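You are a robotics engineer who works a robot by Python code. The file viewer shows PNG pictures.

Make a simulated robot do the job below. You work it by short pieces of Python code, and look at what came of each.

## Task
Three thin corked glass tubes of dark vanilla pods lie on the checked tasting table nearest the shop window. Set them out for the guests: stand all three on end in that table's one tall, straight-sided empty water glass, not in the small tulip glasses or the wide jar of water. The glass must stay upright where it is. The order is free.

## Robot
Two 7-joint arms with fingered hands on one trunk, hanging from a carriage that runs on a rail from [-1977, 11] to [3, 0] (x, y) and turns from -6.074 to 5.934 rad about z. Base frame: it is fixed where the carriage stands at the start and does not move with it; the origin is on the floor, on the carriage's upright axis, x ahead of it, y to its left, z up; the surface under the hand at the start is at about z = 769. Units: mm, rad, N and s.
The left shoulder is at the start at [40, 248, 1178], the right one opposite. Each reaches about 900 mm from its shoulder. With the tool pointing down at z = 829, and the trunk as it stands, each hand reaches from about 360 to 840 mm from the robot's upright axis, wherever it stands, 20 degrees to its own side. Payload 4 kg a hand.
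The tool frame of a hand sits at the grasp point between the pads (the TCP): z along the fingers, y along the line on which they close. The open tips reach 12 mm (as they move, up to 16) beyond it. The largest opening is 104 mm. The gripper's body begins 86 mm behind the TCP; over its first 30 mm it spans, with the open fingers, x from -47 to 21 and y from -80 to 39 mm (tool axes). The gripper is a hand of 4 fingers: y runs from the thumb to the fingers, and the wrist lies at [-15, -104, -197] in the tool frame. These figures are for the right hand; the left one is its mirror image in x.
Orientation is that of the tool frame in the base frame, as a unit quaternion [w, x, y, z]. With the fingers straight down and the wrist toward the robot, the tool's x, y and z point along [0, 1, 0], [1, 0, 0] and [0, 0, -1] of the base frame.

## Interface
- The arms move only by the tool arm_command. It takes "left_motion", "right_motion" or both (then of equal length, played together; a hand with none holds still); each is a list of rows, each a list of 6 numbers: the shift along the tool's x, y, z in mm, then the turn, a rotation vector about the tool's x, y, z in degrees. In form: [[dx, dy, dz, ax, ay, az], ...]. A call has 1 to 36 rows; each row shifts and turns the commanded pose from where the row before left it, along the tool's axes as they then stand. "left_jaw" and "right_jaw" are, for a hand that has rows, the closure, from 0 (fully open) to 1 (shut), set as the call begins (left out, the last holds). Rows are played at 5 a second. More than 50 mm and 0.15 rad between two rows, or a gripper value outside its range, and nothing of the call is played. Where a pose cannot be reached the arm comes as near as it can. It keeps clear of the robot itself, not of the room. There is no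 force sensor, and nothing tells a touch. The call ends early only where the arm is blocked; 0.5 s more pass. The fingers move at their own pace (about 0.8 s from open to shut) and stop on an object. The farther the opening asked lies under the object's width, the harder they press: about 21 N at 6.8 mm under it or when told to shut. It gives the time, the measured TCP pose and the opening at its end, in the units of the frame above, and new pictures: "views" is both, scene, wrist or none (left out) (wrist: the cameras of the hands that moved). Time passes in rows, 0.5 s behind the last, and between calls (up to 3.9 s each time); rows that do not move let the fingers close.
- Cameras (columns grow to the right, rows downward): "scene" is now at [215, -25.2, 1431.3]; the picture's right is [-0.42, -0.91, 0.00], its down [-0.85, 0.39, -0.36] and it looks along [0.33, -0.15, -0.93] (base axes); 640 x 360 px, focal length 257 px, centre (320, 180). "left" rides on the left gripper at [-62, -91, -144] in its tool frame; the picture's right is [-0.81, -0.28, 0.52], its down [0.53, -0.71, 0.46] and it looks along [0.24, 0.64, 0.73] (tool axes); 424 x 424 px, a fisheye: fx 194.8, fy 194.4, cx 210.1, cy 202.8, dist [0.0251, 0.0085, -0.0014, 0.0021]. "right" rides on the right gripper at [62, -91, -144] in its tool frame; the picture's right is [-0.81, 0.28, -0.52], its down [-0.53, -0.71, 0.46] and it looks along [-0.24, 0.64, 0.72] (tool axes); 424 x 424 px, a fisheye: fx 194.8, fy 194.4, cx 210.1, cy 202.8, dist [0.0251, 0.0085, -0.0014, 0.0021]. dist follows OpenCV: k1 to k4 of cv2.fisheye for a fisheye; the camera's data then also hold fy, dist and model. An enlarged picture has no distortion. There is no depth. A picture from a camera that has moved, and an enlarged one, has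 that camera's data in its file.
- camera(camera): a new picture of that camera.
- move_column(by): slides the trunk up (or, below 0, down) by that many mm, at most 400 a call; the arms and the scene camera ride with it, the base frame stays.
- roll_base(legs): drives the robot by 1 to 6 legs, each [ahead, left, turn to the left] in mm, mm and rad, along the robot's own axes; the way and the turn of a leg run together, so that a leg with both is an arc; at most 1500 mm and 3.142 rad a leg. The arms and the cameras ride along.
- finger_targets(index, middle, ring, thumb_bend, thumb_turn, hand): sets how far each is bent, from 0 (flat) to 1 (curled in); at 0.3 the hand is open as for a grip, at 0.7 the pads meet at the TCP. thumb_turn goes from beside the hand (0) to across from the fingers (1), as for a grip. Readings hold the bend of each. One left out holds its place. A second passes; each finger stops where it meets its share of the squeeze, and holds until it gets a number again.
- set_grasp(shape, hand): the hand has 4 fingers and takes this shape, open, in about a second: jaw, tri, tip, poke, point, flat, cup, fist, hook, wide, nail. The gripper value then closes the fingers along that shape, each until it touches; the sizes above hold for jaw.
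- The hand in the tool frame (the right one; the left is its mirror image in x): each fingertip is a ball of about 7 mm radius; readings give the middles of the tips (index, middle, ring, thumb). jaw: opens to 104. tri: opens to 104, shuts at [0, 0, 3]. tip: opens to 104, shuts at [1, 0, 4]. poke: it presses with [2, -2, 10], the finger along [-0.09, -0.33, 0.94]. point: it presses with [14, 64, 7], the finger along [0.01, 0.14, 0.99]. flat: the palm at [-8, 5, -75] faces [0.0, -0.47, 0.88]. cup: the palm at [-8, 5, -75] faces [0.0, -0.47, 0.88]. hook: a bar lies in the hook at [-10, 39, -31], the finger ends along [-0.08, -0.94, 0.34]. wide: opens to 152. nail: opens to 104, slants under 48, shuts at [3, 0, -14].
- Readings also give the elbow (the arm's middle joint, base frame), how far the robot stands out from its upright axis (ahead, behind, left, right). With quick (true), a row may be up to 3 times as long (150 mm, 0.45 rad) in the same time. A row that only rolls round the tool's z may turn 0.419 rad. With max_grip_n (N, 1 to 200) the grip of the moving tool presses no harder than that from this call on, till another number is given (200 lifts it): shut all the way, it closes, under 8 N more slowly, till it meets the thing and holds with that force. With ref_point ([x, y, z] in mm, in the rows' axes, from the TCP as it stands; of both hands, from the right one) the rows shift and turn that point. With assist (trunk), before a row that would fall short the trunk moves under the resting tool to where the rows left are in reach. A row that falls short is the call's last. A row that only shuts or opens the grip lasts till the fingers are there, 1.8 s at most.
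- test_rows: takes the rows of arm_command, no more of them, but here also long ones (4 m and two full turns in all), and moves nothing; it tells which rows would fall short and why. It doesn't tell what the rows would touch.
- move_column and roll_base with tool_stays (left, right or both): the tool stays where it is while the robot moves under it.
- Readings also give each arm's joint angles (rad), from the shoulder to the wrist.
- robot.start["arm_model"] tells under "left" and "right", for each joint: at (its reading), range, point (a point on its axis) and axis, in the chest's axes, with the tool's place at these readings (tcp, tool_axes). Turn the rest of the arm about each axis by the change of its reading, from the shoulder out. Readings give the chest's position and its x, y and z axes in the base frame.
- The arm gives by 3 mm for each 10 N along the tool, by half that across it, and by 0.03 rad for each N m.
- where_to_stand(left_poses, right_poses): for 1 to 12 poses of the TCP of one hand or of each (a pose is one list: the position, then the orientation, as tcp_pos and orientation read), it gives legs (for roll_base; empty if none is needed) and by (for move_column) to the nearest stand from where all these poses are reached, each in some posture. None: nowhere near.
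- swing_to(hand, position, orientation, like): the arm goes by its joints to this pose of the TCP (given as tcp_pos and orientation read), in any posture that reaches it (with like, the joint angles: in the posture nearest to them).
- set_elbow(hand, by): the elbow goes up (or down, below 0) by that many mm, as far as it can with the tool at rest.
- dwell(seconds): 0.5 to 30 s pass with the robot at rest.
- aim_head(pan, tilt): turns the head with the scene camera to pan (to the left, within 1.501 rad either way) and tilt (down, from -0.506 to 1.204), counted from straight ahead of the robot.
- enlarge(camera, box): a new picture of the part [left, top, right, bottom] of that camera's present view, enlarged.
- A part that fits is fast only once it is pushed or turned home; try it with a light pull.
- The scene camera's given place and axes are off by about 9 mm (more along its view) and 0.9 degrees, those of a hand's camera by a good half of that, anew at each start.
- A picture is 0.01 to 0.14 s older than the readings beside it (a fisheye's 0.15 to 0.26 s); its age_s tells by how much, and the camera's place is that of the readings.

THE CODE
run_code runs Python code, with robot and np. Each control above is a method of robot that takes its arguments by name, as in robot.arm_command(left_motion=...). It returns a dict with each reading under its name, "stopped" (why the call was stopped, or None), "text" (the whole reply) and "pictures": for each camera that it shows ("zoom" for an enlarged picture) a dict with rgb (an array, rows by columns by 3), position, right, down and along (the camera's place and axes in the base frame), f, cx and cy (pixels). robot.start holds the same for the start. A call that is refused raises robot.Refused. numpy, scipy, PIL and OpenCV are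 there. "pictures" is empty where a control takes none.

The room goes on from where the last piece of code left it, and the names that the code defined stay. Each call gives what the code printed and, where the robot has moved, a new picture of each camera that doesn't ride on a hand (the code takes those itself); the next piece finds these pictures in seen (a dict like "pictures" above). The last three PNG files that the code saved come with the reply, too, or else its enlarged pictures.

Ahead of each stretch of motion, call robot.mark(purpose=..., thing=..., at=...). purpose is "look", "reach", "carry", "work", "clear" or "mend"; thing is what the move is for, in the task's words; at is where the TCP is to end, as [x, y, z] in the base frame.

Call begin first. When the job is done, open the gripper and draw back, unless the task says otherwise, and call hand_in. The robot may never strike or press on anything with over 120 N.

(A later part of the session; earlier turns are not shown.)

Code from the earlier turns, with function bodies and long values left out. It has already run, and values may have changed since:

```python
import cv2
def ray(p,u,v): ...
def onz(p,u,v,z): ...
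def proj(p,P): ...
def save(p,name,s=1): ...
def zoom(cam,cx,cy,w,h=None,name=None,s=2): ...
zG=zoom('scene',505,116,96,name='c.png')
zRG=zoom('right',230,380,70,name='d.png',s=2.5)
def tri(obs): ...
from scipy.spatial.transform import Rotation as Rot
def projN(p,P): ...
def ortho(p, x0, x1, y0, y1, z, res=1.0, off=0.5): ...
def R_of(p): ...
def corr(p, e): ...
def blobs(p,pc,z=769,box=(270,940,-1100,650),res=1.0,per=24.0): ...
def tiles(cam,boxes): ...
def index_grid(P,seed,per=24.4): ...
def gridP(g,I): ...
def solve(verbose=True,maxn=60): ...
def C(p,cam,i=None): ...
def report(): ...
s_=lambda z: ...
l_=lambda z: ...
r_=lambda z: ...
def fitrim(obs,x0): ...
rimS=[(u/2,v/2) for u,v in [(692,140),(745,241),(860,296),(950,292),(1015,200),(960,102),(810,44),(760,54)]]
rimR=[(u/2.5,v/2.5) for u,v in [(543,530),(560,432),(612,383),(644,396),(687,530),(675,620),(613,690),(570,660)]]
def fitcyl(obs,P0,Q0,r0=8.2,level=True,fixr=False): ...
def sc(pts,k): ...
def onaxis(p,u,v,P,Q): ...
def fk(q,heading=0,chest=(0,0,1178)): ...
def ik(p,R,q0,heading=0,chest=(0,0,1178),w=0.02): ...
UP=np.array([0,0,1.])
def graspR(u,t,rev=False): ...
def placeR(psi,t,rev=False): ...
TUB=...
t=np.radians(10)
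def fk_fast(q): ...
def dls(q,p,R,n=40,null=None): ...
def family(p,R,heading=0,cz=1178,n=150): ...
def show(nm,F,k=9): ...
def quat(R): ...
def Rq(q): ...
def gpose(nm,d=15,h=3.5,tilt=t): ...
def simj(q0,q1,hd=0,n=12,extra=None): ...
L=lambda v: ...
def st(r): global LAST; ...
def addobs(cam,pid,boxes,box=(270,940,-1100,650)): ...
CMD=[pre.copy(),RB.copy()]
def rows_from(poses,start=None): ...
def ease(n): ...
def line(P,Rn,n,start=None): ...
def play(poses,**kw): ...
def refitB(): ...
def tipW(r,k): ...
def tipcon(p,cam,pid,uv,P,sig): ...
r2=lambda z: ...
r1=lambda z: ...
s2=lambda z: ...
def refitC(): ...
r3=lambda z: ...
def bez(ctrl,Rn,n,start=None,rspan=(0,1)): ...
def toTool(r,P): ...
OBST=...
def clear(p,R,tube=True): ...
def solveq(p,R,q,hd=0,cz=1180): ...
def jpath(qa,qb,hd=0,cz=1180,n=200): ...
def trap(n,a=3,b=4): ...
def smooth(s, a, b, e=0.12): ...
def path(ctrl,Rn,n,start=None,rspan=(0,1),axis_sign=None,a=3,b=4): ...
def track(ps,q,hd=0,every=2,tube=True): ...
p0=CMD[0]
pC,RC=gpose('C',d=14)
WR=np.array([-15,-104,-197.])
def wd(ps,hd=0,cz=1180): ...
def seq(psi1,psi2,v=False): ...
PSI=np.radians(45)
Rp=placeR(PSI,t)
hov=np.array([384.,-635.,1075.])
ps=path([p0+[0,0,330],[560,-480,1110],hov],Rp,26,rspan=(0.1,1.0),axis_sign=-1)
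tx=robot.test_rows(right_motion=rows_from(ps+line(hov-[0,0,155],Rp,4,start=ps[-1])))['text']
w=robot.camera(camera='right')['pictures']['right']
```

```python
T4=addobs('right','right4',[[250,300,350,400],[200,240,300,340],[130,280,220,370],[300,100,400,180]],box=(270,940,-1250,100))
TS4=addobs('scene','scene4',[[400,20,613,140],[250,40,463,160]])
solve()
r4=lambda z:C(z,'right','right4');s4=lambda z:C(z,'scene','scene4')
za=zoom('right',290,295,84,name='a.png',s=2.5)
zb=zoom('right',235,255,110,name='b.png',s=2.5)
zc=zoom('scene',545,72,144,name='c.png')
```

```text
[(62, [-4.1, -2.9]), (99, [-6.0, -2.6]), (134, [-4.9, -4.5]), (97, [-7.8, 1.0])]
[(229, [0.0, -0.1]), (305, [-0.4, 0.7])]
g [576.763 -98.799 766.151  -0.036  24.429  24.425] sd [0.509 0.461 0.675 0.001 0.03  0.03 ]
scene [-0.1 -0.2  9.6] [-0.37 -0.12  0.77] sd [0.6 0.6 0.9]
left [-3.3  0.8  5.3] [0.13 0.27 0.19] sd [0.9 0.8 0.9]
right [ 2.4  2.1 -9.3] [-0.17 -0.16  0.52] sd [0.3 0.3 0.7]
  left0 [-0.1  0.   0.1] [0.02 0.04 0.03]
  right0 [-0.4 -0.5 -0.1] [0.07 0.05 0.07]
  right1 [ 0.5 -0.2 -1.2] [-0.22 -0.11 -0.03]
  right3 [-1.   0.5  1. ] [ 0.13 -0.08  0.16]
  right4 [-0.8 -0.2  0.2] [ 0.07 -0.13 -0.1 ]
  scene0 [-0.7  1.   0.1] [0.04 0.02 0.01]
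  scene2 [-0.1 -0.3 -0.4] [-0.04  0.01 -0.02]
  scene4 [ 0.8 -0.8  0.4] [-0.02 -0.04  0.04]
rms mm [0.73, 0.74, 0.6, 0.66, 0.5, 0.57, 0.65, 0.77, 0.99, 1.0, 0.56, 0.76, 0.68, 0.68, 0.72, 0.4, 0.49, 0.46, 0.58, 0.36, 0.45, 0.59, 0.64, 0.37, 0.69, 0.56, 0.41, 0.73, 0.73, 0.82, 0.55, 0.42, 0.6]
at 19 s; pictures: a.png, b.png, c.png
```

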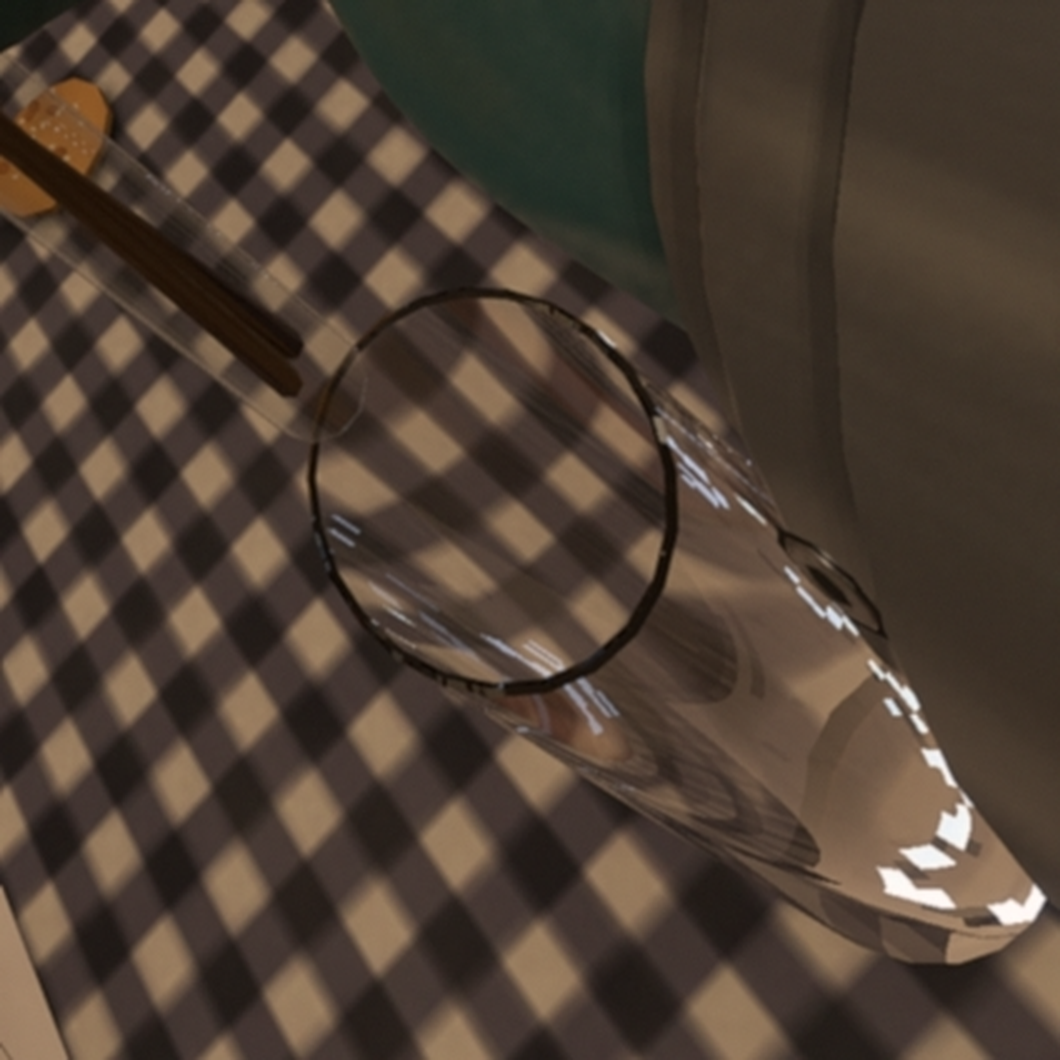

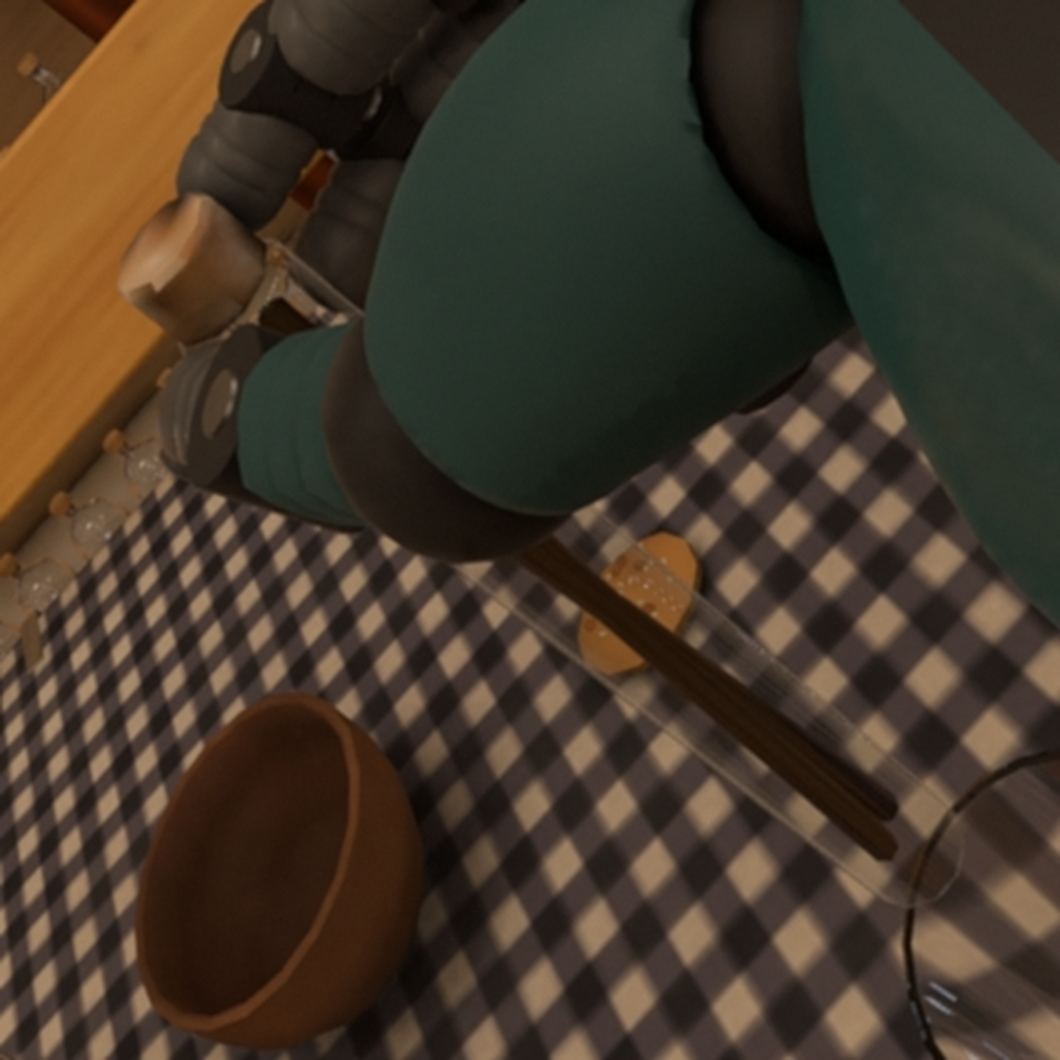

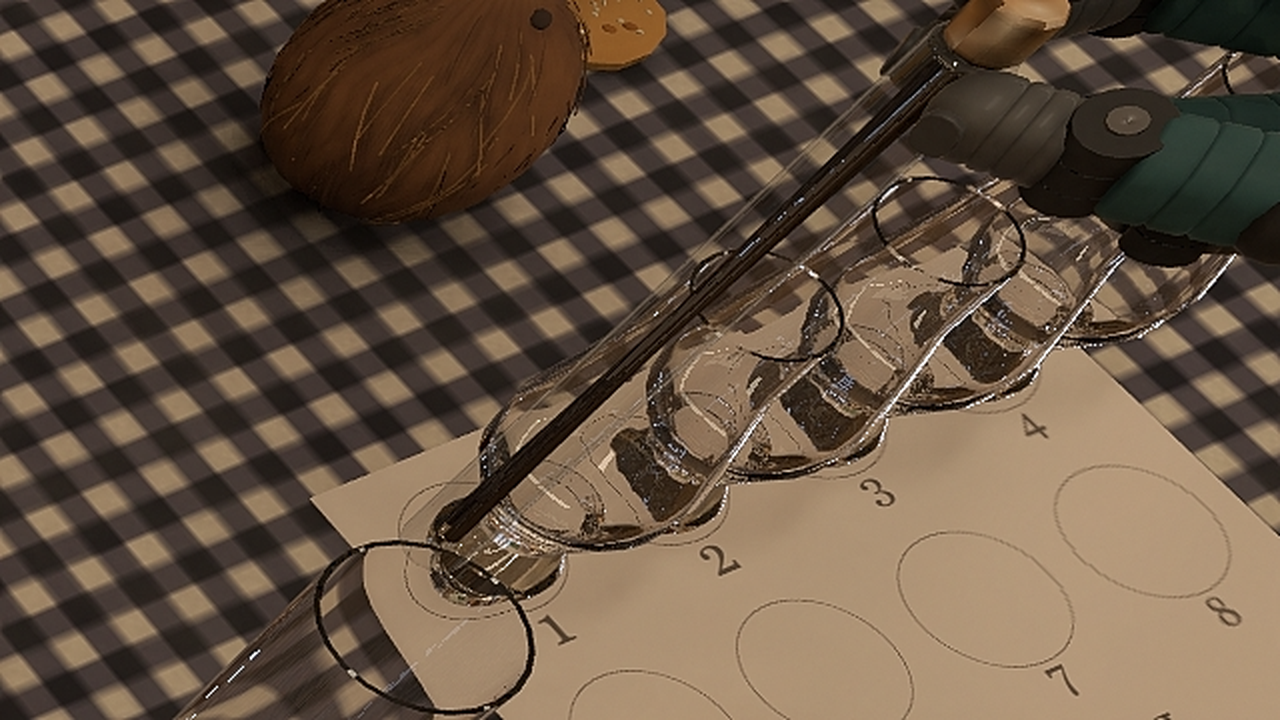

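```python
zd=zoom('scene',530,90,64,name='a.png')
ze=zoom('scene',580,50,80,name='b.png')
rimR4=sc([(313,480),(358,348),(470,291),(606,338),(671,500),(625,635),(530,688),(400,655),(330,568)],2.5)
rimS4=sc([(317,608),(350,673),(455,711),(531,650),(495,580),(400,542),(360,549)],2)
print(fitrim([(r4(za),rimR4),(s4(zc),rimS4)],[377,-628,909,28]))
print(fitrim([(r4(za),rimR4),(s4(zc),rimS4),(s_(zG),rimS),(r_(zRG),rimR)],[377,-628,909,28]))
```

```text
(array([ 373.31549454, -632.33540558,  905.68906865,   28.07940044]), np.float64(1.0800866832104141))
(array([ 372.50332381, -632.11445668,  905.97810486,   28.08468948]), np.float64(1.299699214915087))
at 19 s; pictures: a.png, b.png
```

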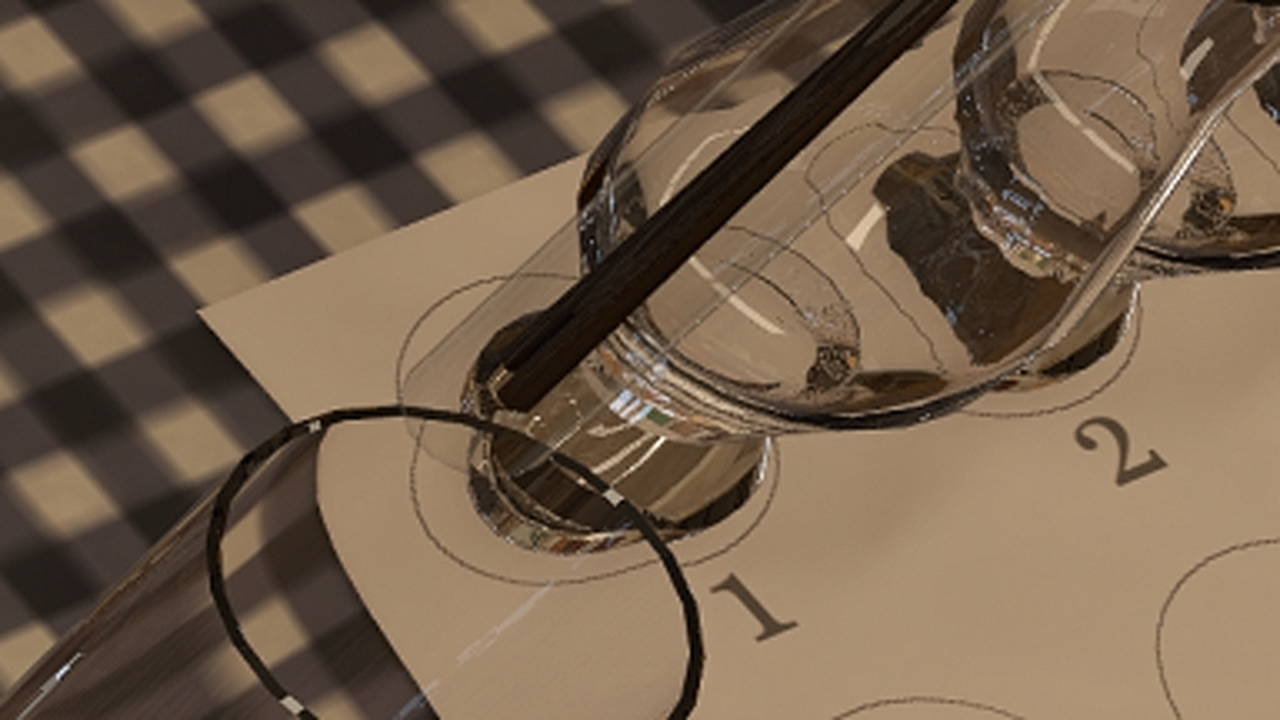

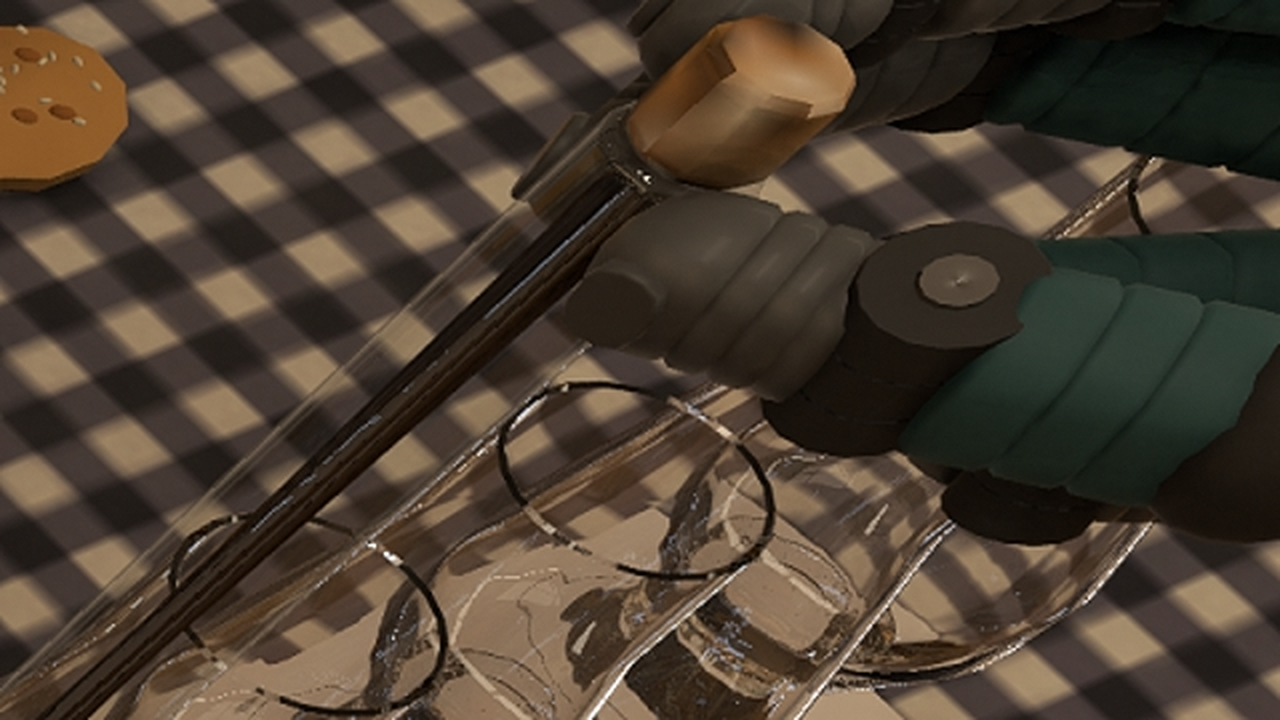

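```python
r=LAST
f=fitcyl([(s4(zd),sc([(412,378),(590,207),(800,3),(540,465),(720,310),(1060,3)],2)),(s4(ze),sc([(520,205),(170,528),(585,345)],2)),(r4(za),sc([(340,330),(0,213),(295,437)],2.5)),(r4(zb),sc([(600,510),(935,797),(455,568),(890,900)],2.5))],[386,-635,1092],[390,-630,932],level=False)
print(f[0].round(1),f[1].round(1),round(f[2],2),np.round(f[3],1))
e=[onaxis(s4(ze),787/2,62/2,*f[:2]),onaxis(r4(zb),158/2.5,243/2.5,*f[:2]),onaxis(s4(zd),472/2,420/2,*f[:2]),onaxis(r4(za),318/2.5,385/2.5,*f[:2])];print(np.round(e,1))
print('cork top',tri([(s4(ze),787/2,62/2),(r4(zb),158/2.5,243/2.5)]))
print('in tool',[toTool(r,x).round(1) for x in e])
X,_=tri([(s4(ze),1015/2,500/2),(r4(zb),765/2.5,380/2.5)]);print('ring',X,_,toTool(r,X).round(1))
X,_=tri([(s4(ze),958/2,282/2),(r4(zb),222/2.5,402/2.5)]);print('thumb pin',X,_,toTool(r,X).round(1))
for k in range(4):print(k,tipW(r,k).round(1),(projN(s4(ze),tipW(r,k))*2).round(0),(projN(r4(zb),tipW(r,k))*2.5).round(0))
zf=zoom('scene',596,50,88,h=100,name='b.png')
```

```text
[ 385.7 -632.1 1092.1] [ 385.  -626.7  932. ] 8.62 [-0.2  0.1  0.6 -0.   0.4  0.1 -0.4  0.2 -0.2  0.1  0.2 -0.2  0.3 -0.7  0.  -0.4]
[[ 385.7 -631.9 1086.6]
 [ 385.7 -632.  1089.2]
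 [ 384.9 -626.6  927. ]
 [ 385.  -626.7  930.2]]
cork top (array([ 385.7, -631.5, 1088.1]), [1.1, 1.1])
in tool [array([11.4, -2.4,  2.1]), array([13.9, -2.3,  1.6]), array([-145.2,   -6.7,   33.5]), array([-142.1,   -6.6,   32.9])]
ring [ 339.2 -665.4 1051.5] [0.2, 0.2] [-33.2 -11.5 -47.4]
thumb pin [ 354.8 -628.5 1085. ] [1.1, 1.1] [  6.3 -26.6 -16.8]
0 [ 397.1 -642.2 1084.6] [[758. -18.]] [[222. 166.]]
1 [ 396.1 -644.5 1066.3] [[629. 124.]] [[340. 237.]]
2 [ 332.6 -681.2 1062.7] [[1263.  418.]] [[844. 216.]]
3 [ 375.9 -624.5 1075.6] [[706. 227.]] [[221. 392.]]
at 19 s; pictures: b.png
```

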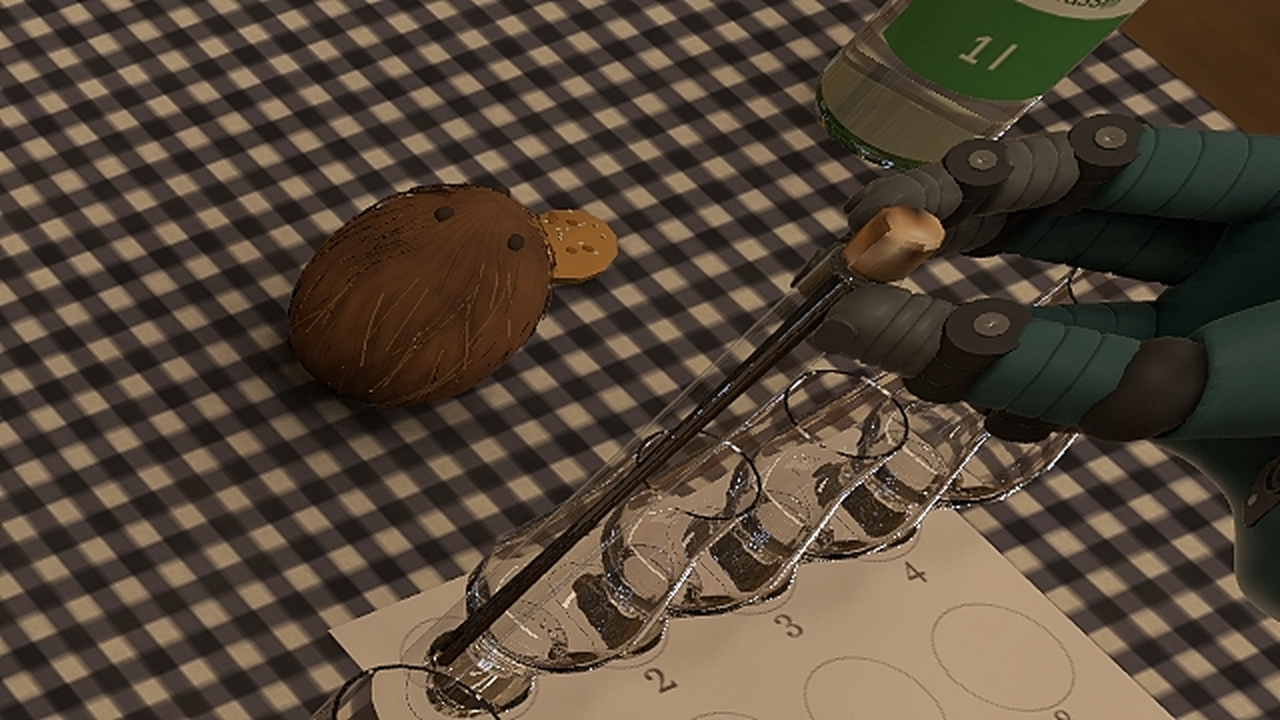

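```python
GL=np.array([373.0,-632.2,905.8])
def wall(p,pts):
    for u,v in pts:
        o,d=ray(p,u,v);s=((GL[:2]-o[:2])@d[:2])/(d[:2]@d[:2]);X=o+s*d;print('   z',X[2].round(0),'r',np.linalg.norm(X[:2]-GL[:2]).round(1),end=';')
    print()
wall(s_(zG),sc([(680,112),(560,232),(400,385),(285,508)],2));wall(s_(zG),sc([(930,322),(800,425),(620,568),(470,678)],2))
wall(r4(za),sc([(480,706),(620,800),(760,890),(880,955)],2.5));wall(r4(za),sc([(700,425),(960,785),(1040,890)],2.5))
for z_ in (767,772):print([np.linalg.norm(onz(r4(za),u/2.5,v/2.5,z_)[:2]-GL[:2]).round(1) for u,v in[(1047,902),(1000,950),(950,964),(900,961)]],[np.linalg.norm(onz(s_(zG),u/2,v/2,z_)[:2]-GL[:2]).round(1) for u,v in[(270,560),(310,640),(420,685)]])
Rr=Rq(r['right_orientation']);Pr=np.array(r['right_tcp_pos'])
im=cv2.resize(zf['rgb'],None,fx=2,fy=2,interpolation=cv2.INTER_CUBIC).copy()
for c,col in (([-35,8.5,-33.5],(255,0,0)),([-35,-11.5,-47],(0,255,0))):
    for a in np.linspace(0,2*np.pi,30):
        uv=projN(s4(zf),Pr+Rr@(np.array(c)+[0,8*np.cos(a),8*np.sin(a)]))[0]*2;cv2.circle(im,(int(uv[0]),int(uv[1])),1,col,-1)
im=(255*(im/255.)**0.65).astype(np.uint8)
save(im[200:520,760:1200],'a.png',3)
```

```text
z 895.0 r 27.4;   z 860.0 r 26.9;   z 808.0 r 27.3;   z 763.0 r 25.5;
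   z 892.0 r 29.9;   z 858.0 r 29.6;   z 806.0 r 29.3;   z 759.0 r 27.5;
   z 888.0 r 27.9;   z 844.0 r 28.6;   z 795.0 r 28.8;   z 747.0 r 27.3;
   z 873.0 r 28.3;   z 737.0 r 7.3;   z 689.0 r 0.1;
[np.float64(27.9), np.float64(28.0), np.float64(28.0), np.float64(28.3)] [np.float64(26.4), np.float64(27.7), np.float64(28.2)]
[np.float64(29.6), np.float64(29.4), np.float64(29.2), np.float64(29.0)] [np.float64(29.7), np.float64(32.3), np.float64(31.4)]
at 19 s; pictures: a.png
```

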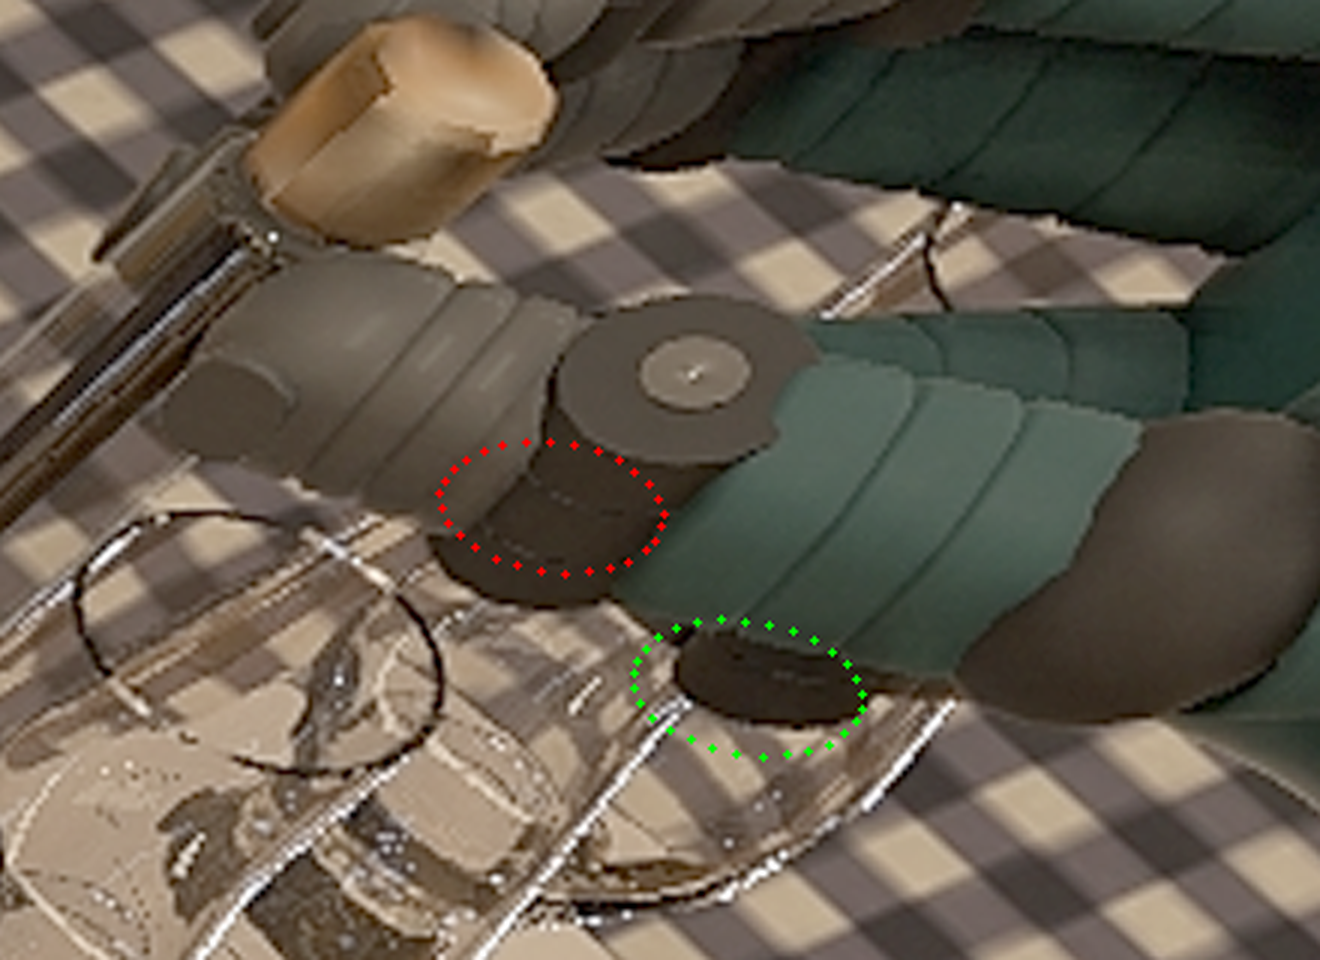

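```python
def align(top,bot,top_t,bot_t,start=None):
    # rigid move of the commanded pose that takes the held tube's bottom to bot_t and its axis toward top_t
    p,R=start or CMD;a=(top-bot)/np.linalg.norm(top-bot);b=(top_t-bot_t)/np.linalg.norm(top_t-bot_t)
    w=np.cross(a,b);D=Rot.from_rotvec(w/np.linalg.norm(w)*np.arcsin(np.linalg.norm(w))).as_matrix()
    return bot_t+D@(p-bot),D@R
top=np.array([385.7,-631.9,1088.0]);bot=np.array([385.0,-626.6,928.6])
TT1=(toTool(r,top),toTool(r,bot))
Pf,Rf=align(top,bot,np.array([385.0,-639.3,939.5]),np.array([386.5,-635.8,780.]));print(Pf)
ps=path([[Pf[0],Pf[1],CMD[0][2]-15],[Pf[0],Pf[1],CMD[0][2]-40],Pf],Rf,11,rspan=(0,0.4),a=2,b=4)
for p,R in ps:print((p+R@TT1[1]-GL).round(1),end=' ')
print(robot.test_rows(right_motion=rows_from(ps))['text'])
r=play(ps)
za=zoom('right',225,250,130,name='a.png',s=2.5)
zc=zoom('scene',512,110,112,name='c.png')
```

```text
[ 383.47834241 -642.54490649  926.4578295 ]
[12.   4.8 16.2] [12.4  1.8  4.1] [ 12.8  -0.2 -14.6] [ 13.3  -1.2 -33.2] [ 13.3  -1.6 -51.9] [ 13.3  -1.7 -70.6] [ 13.3  -1.7 -89.3] [  13.3   -1.8 -104.2] [  13.3   -1.8 -115.4] [  13.3   -1.8 -122.9] [  13.3   -1.8 -126.6] every row is in reach
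right fingertips at the last pose, as now bent (base frame): [[397.0, -648.0, 935.0], [395.0, -650.0, 917.0], [332.0, -688.0, 913.0], [375.0, -630.0, 926.0]]
stopped None | t 21.5 | tcp [382.5, -643.6, 926.3] [-0.241, 0.705, 0.299, 0.597] w 12.2
  q [0.456, 1.838, -1.536, 1.518, 1.22, 1.038, 1.895] elbow [16.5, -568.2, 1229.0] chest [-0.5, -0.1, 1179.6] base [3.5, -4.1, -0.002]
  tips [[9.5, 12.9, 3.3], [-8.9, 13.8, 4.2], [-25.2, -4.9, -64.9], [0.2, -14.6, 2.4]] bend [0.65, 0.66, 1.0, 0.65, 1.0]
  meas-cmd [-1.  -1.1 -0.2] [0.03 0.02 0.16]
at 22 s; pictures: scene, a.png, c.png
```

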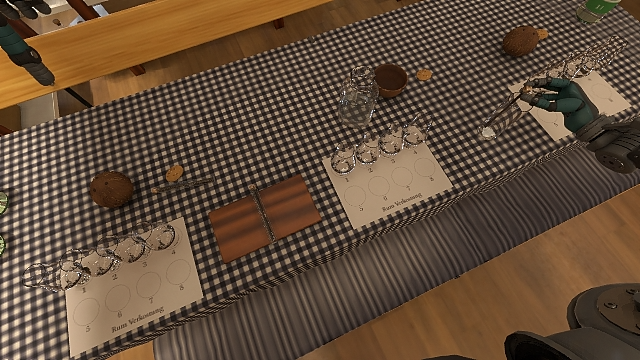

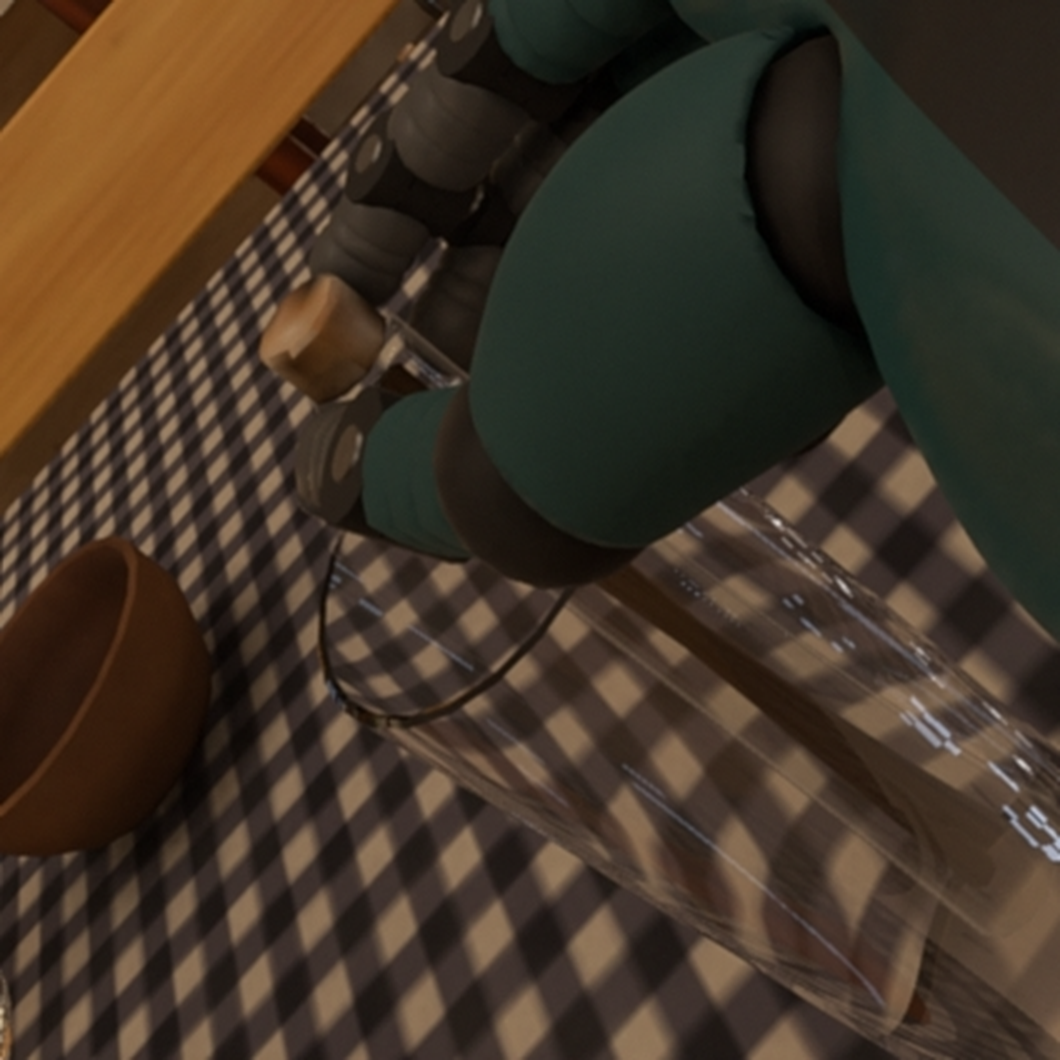

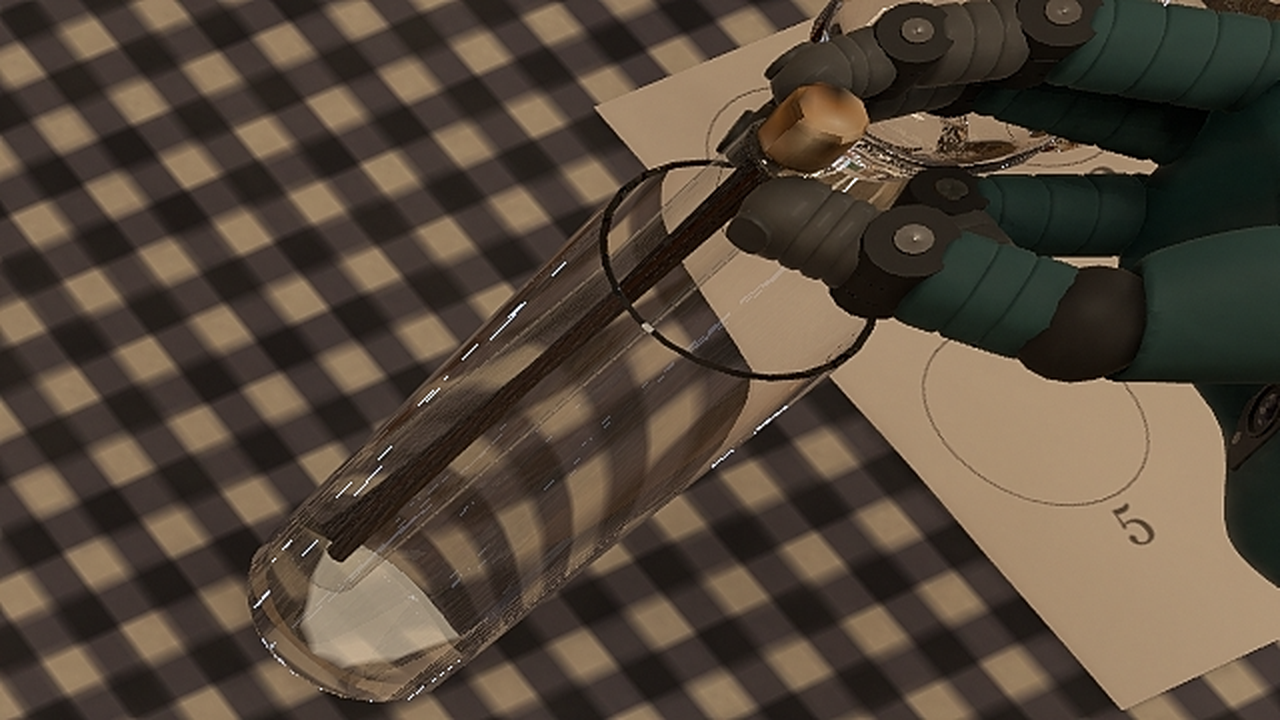

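```python
def onToolX(p,u,v,r,x):
    o,d=ray(p,u,v);R=Rq(r['right_orientation']);o=R.T@(o-r['right_tcp_pos']);d=R.T@d;return o+d*(x-o[0])/d[0]
print('ring PIP',onToolX(s4(zc),950/2,187/2,r,-18.5).round(1),'index PIP',onToolX(s4(zc),1063/2,13/2,r,16.5).round(1),'DIP',onToolX(s4(zc),917/2,30/2,r,16).round(1))
print('rim',[np.linalg.norm(onz(s4(zc),u/2,v/2,905.8)[:2]-GL[:2]).round(1) for u,v in[(604,245),(648,328),(770,377),(870,330),(690,163)]])
print('cork',tri([(s4(zc),832/2,108/2),(C(za,'right'),298/2.5,315/2.5)]),onToolX(C(za,'right'),298/2.5,315/2.5,r,13.9))
r=play([(CMD[0]-[0,0,1.2],CMD[1])])
robot.mark(purpose='clear',thing='first vanilla tube in the tall glass',at=[330.,-680.,985.])
r=robot.arm_command(right_motion=[[0]*6]*2,right_jaw=0.74);st(r)
za=zoom('right',225,250,130,name='a.png',s=2.5)
zc=zoom('scene',512,110,112,name='c.png')
```

```text
ring PIP [-18.5  13.  -32.3] index PIP [ 16.5  27.9 -33.3] DIP [16.  19.4 -8.5]
rim [np.float64(27.4), np.float64(27.7), np.float64(28.1), np.float64(28.8), np.float64(27.6)]
cork (array([ 385.8, -638.3,  938.5]), [0.1, 0.1]) [13.9        -3.08492125  1.12488956]
stopped None | t 21.9 | tcp [382.8, -643.8, 926.0] [-0.24, 0.705, 0.299, 0.597] w 12.2
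  q [0.456, 1.836, -1.536, 1.518, 1.22, 1.04, 1.895] elbow [16.1, -569.4, 1227.9] chest [-0.4, -0.2, 1179.7] base [3.5, -4.1, -0.002]
  tips [[9.5, 12.9, 3.3], [-8.9, 13.8, 4.2], [-25.2, -4.9, -64.9], [0.2, -14.6, 2.4]] bend [0.65, 0.66, 1.0, 0.65, 1.0]
  meas-cmd [-0.7 -1.3  0.7] [-0.05 -0.02  0.09]
stopped None | t 23.4 | tcp [384.1, -642.9, 925.1] [-0.241, 0.705, 0.299, 0.597] w 26.9
  q [0.456, 1.834, -1.536, 1.517, 1.22, 1.038, 1.894] elbow [15.7, -568.5, 1228.9] chest [-0.5, -0.1, 1179.6] base [3.5, -4.1, -0.002]
  tips [[9.1, 20.0, 4.1], [-9.8, 21.0, 4.1], [-25.2, -6.7, -55.9], [0.0, -21.2, 2.4]] bend [0.6, 0.6, 0.95, 0.6, 1.0]
at 23 s; pictures: scene, a.png, c.png
```

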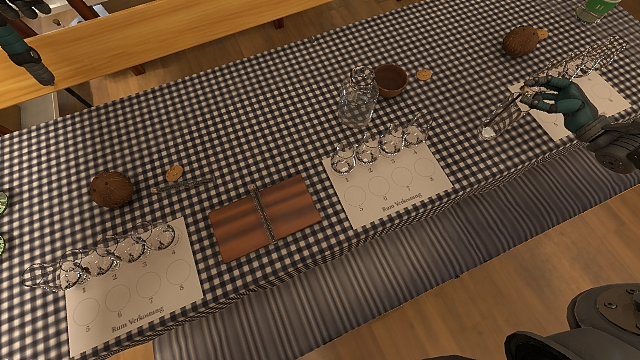

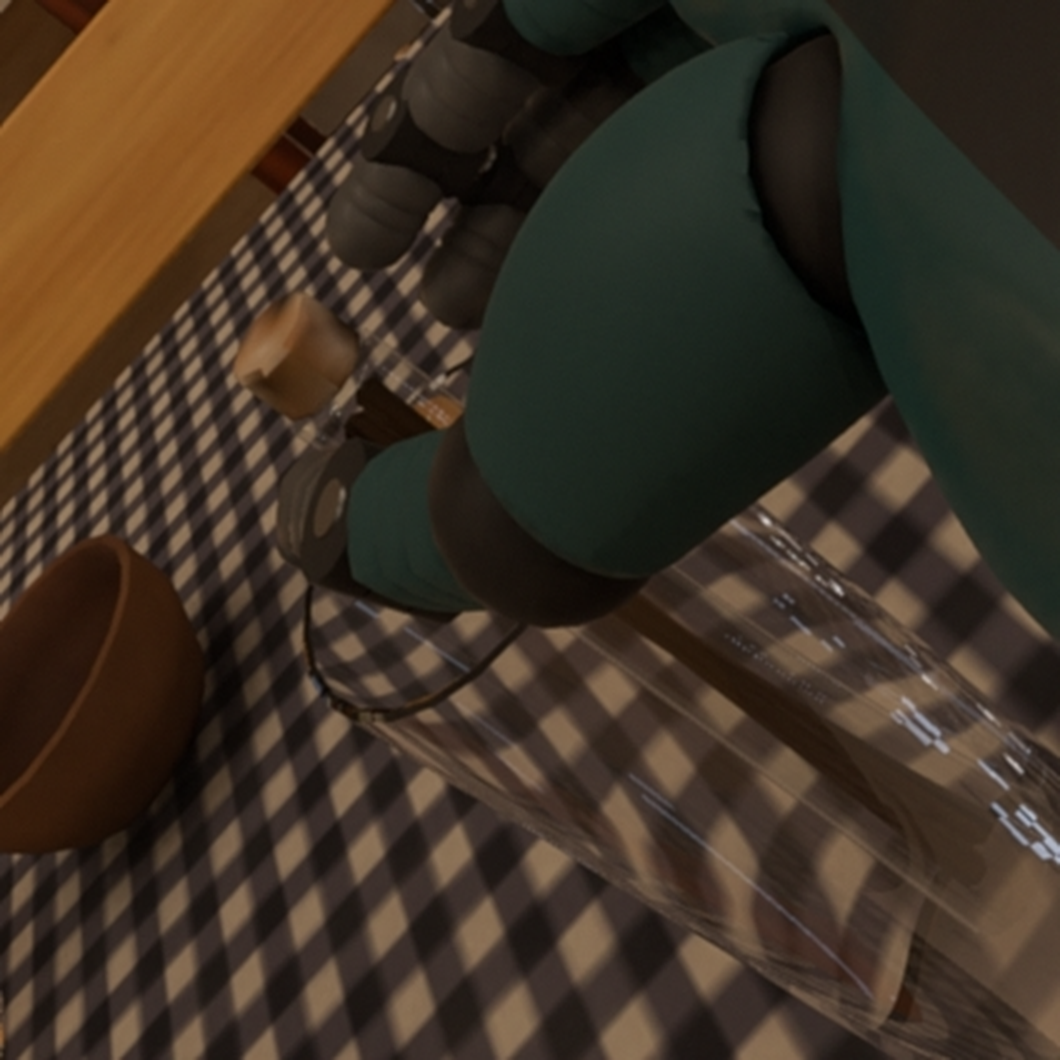

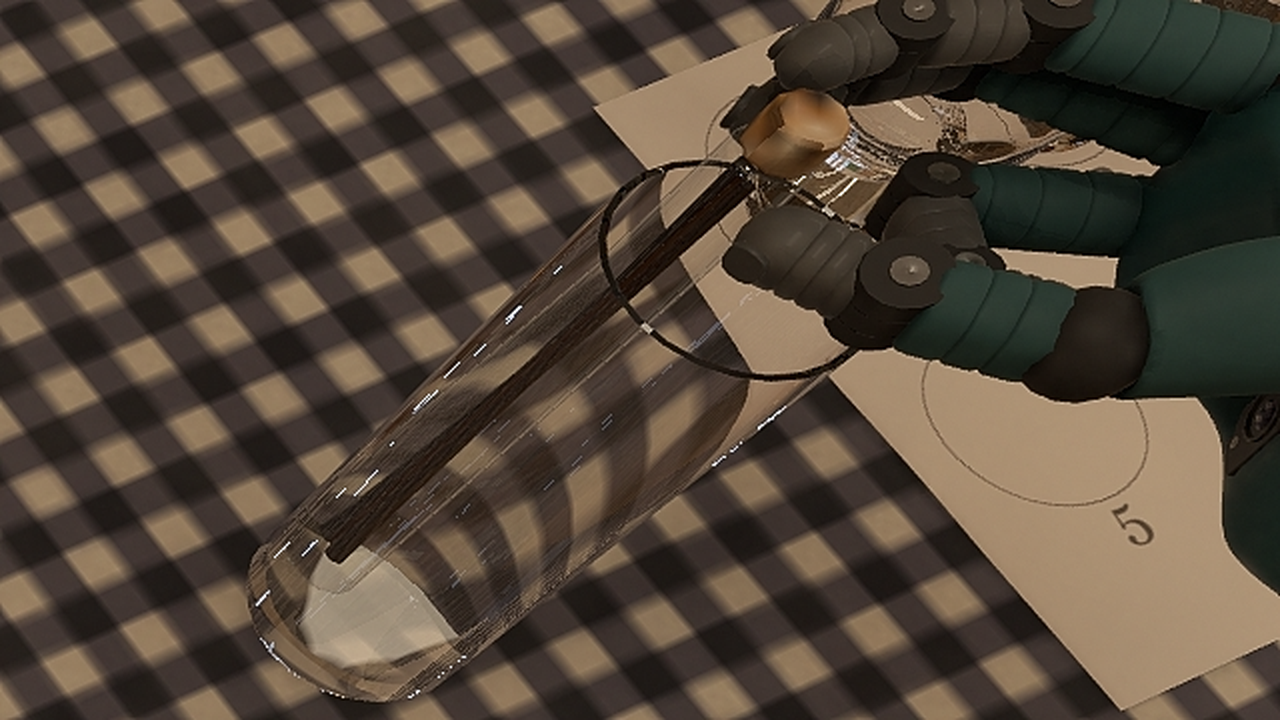

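```python
from scipy.interpolate import CubicSpline
print('cork1',tri([(s4(zc),813/2,113/2),(C(za,'right'),272/2.5,335/2.5)]))
def spath(via,Rn,n,start=None,rspan=(0,1),a=3,b=4,d0=None,d1=None):
    p,R=start or CMD;Pc=np.array([p]+[np.array(c,float) for c in via]);w=Rot.from_matrix(Rn@R.T).as_rotvec()
    s=np.r_[0,np.cumsum(np.linalg.norm(np.diff(Pc,axis=0),axis=1))]
    un=lambda d:(1,np.array(d,float)/np.linalg.norm(d)) if d is not None else (2,np.zeros(3))
    B=CubicSpline(s,Pc,bc_type=(un(d0),un(d1)))(np.linspace(0,s[-1],800))
    al=np.r_[0,np.cumsum(np.linalg.norm(np.diff(B,axis=0),axis=1))];al/=al[-1];out=[]
    for i,q in enumerate(trap(n,a,b)):
        out.append((np.array([np.interp(q,al,B[:,j]) for j in range(3)]),Rot.from_rotvec(w*smooth((i+1)/n,*rspan)).as_matrix()@R))
    return out
TUB['C']=refitC()
zc5=zoom('scene',262,213,112,name='a.png')
TUB['C']=(np.r_[TUB['C'][0][:2],793.8],np.r_[TUB['C'][1][:2],793.8])
pC,RC=gpose('C',d=14,h=3.5);print(pC)
OBST[8]=(373,-632,938,30)
h=np.array([np.cos(PSI),np.sin(PSI),0]);P=CMD[0]
ps=spath([P-h*22+UP*55,P+[45,5,135],[540,-470,1080],[535,-150,1010],pC+[0,0,42]],RC,28,rspan=(0.16,0.85),d0=-h*.7+UP*.7,d1=[-.05,.25,-1],a=4)
print([clear(p,R,False) for p,R in ps]);print(wd(ps));print(np.array([p for p,_ in ps]).round(0).T)
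a=np.array(rows_from(ps));print('max',np.linalg.norm(a[:,:3],axis=1).max(),np.linalg.norm(a[:,3:],axis=1).max())
print(robot.test_rows(right_motion=rows_from(ps+[(pC,RC)]))['text'])
```

```text
cork1 (array([ 387.1, -635.2,  938.1]), [0.3, 0.3])
[499.   41.1 793.2] [337.   42.8 793.2] 8.51 [-0.2  0.3 -0.4 -0.3 -0.6 -0.1  0.4 -0.6  0.4  0.5 -0.  -0.4  0.2 -0.3  1.   0.   0.1]
[[498.9  41.1 793.2]
 [339.   42.8 793.2]]
[484.92539761  41.22364369 797.3       ]
[-15, -8, 15, 47, 65, 81, 99, 116, 130, 147, 163, 141, 127, 115, 104, 96, 87, 80, 85, 103, 107, 104, 108, 119, 131, 139, 128, 123]
[533, 531, 525, 516, 506, 492, 471, 448, 427, 408, 394, 385, 382, 385, 393, 407, 425, 447, 472, 499, 529, 559, 582, 598, 609, 618, 623, 626]
[[ 380.  373.  368.  373.  396.  425.  455.  482.  504.  523.  537.  548.  555.  559.  559.  557.  552.  546.  538.  530.  520.  511.  503.  495.  490.  487.
   485.  485.]
 [-646. -652. -657. -658. -653. -639. -617. -588. -554. -517. -479. -440. -400. -360. -320. -280. -240. -202. -164. -127.  -91.  -57.  -25.    4.   23.   34.
    39.   41.]
 [ 931.  945.  969. 1000. 1034. 1058. 1075. 1084. 1087. 1085. 1081. 1076. 1071. 1065. 1058. 1050. 1040. 1029. 1015. 1000.  983.  962.  939.  910.  884.  862.
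   847.  839.]]
max 40.87636931705567 5.797462804580668
every row is in reach
right fingertips at the last pose, as now bent (base frame): [[492.0, 21.0, 792.0], [475.0, 20.0, 795.0], [470.0, 48.0, 857.0], [484.0, 62.0, 794.0]]
at 23 s; pictures: scene, a.png
```

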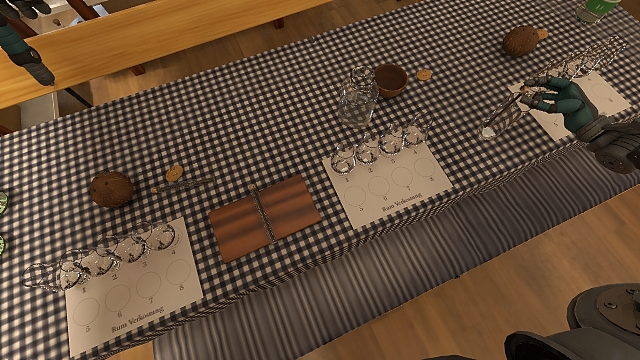

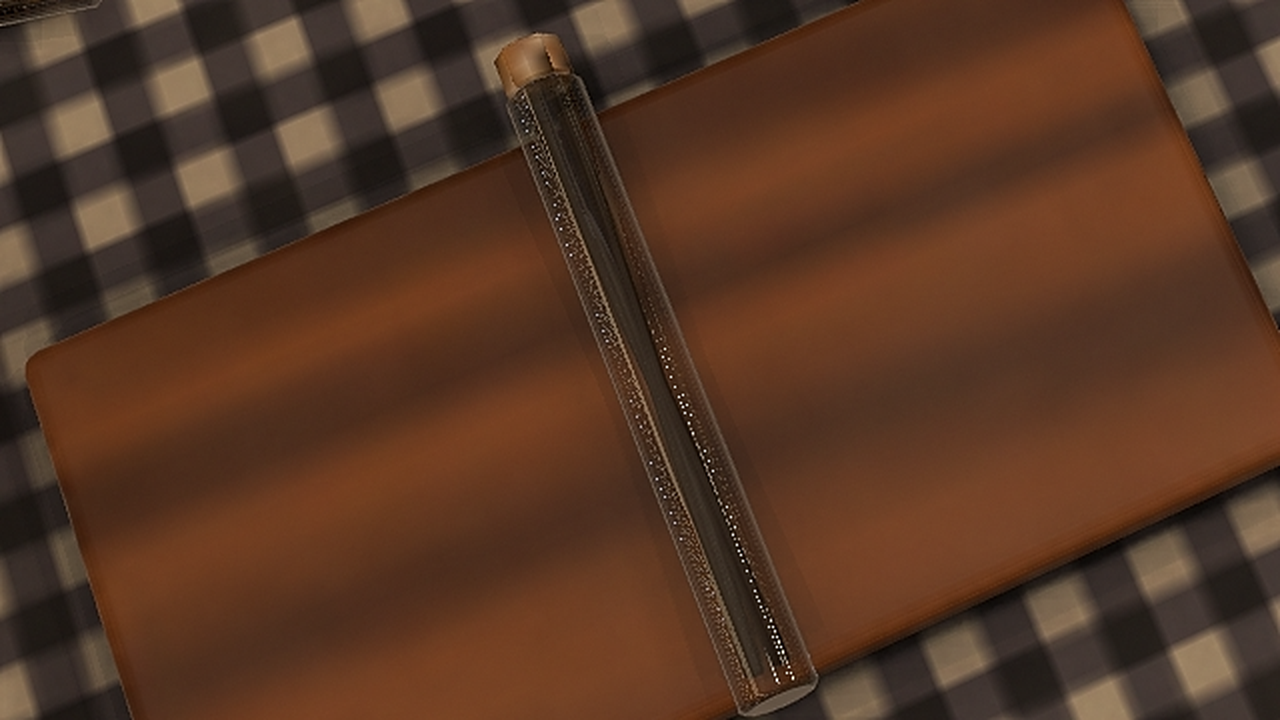

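```python
Pb=P-h*22+UP*55
robot.mark(purpose='clear',thing='first vanilla tube in the tall glass',at=L(Pb.round(1)))
r=play(path([P-h*14+UP*18,Pb],CMD[1],4,a=2,b=1))
zc=zoom('scene',512,110,112,name='c.png')
ps=spath([P+[45,5,130],[540,-470,1078],[535,-150,1010],pC+[0,0,42]],RC,25,rspan=(0.06,0.85),d0=UP+[.3,0,0],d1=[-.05,.25,-1],a=2)
print([clear(p,R,False) for p,R in ps])
tx=robot.test_rows(right_motion=rows_from(ps+[(pC,RC)]))['text'];print(tx);assert tx.startswith('every')
robot.mark(purpose='reach',thing='vanilla tube on the board',at=L(pC.round(1)))
r=play(ps,right_jaw=0.62)
w=robot.camera(camera='right')['pictures']['right'];save(w,'a.png',2.5)
zb=zoom('right',210,250,130,name='b.png',s=2.5)
```

```text
stopped None | t 24.6 | tcp [367.2, -657.0, 981.0] [-0.24, 0.706, 0.298, 0.596] w 26.9
  q [0.447, 1.976, -1.506, 1.58, 1.183, 1.045, 1.988] elbow [-3.0, -559.8, 1267.5] chest [-0.5, -0.2, 1179.6] base [3.6, -4.1, -0.002]
  tips [[9.1, 20.0, 4.1], [-9.8, 21.0, 4.1], [-25.5, -7.0, -54.8], [0.0, -21.2, 2.4]] bend [0.6, 0.6, 0.95, 0.6, 1.0]
  meas-cmd [-0.7  1.1  0.7] [-0.05  0.16  0.01]
[39, 56, 71, 91, 108, 123, 140, 161, 144, 128, 117, 105, 97, 88, 80, 84, 101, 108, 104, 108, 119, 131, 140, 128, 123]
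every row is in reach
right fingertips at the last pose, as now bent (base frame): [[493.0, 21.0, 791.0], [475.0, 20.0, 794.0], [470.0, 48.0, 855.0], [485.0, 62.0, 794.0]]
stopped None | t 30.0 | tcp [483.8, 39.3, 838.6] [0.001, 0.996, -0.008, -0.087] w 38.6
  q [1.396, -0.185, -1.777, 0.974, 1.422, -1.993, 2.697] elbow [350.4, -159.5, 1118.9] chest [0.4, 0.4, 1179.7] base [3.5, -4.1, -0.002]
  tips [[8.3, 25.9, 3.2], [-9.5, 26.5, 3.5], [-25.5, -7.0, -54.8], [0.5, -27.3, 2.5]] bend [0.55, 0.55, 0.95, 0.55, 1.0]
  meas-cmd [-1.1 -1.9 -0.7] [-0.19 -0.01 -0.28]
at 30 s; pictures: scene, c.png, a.png, b.png
```

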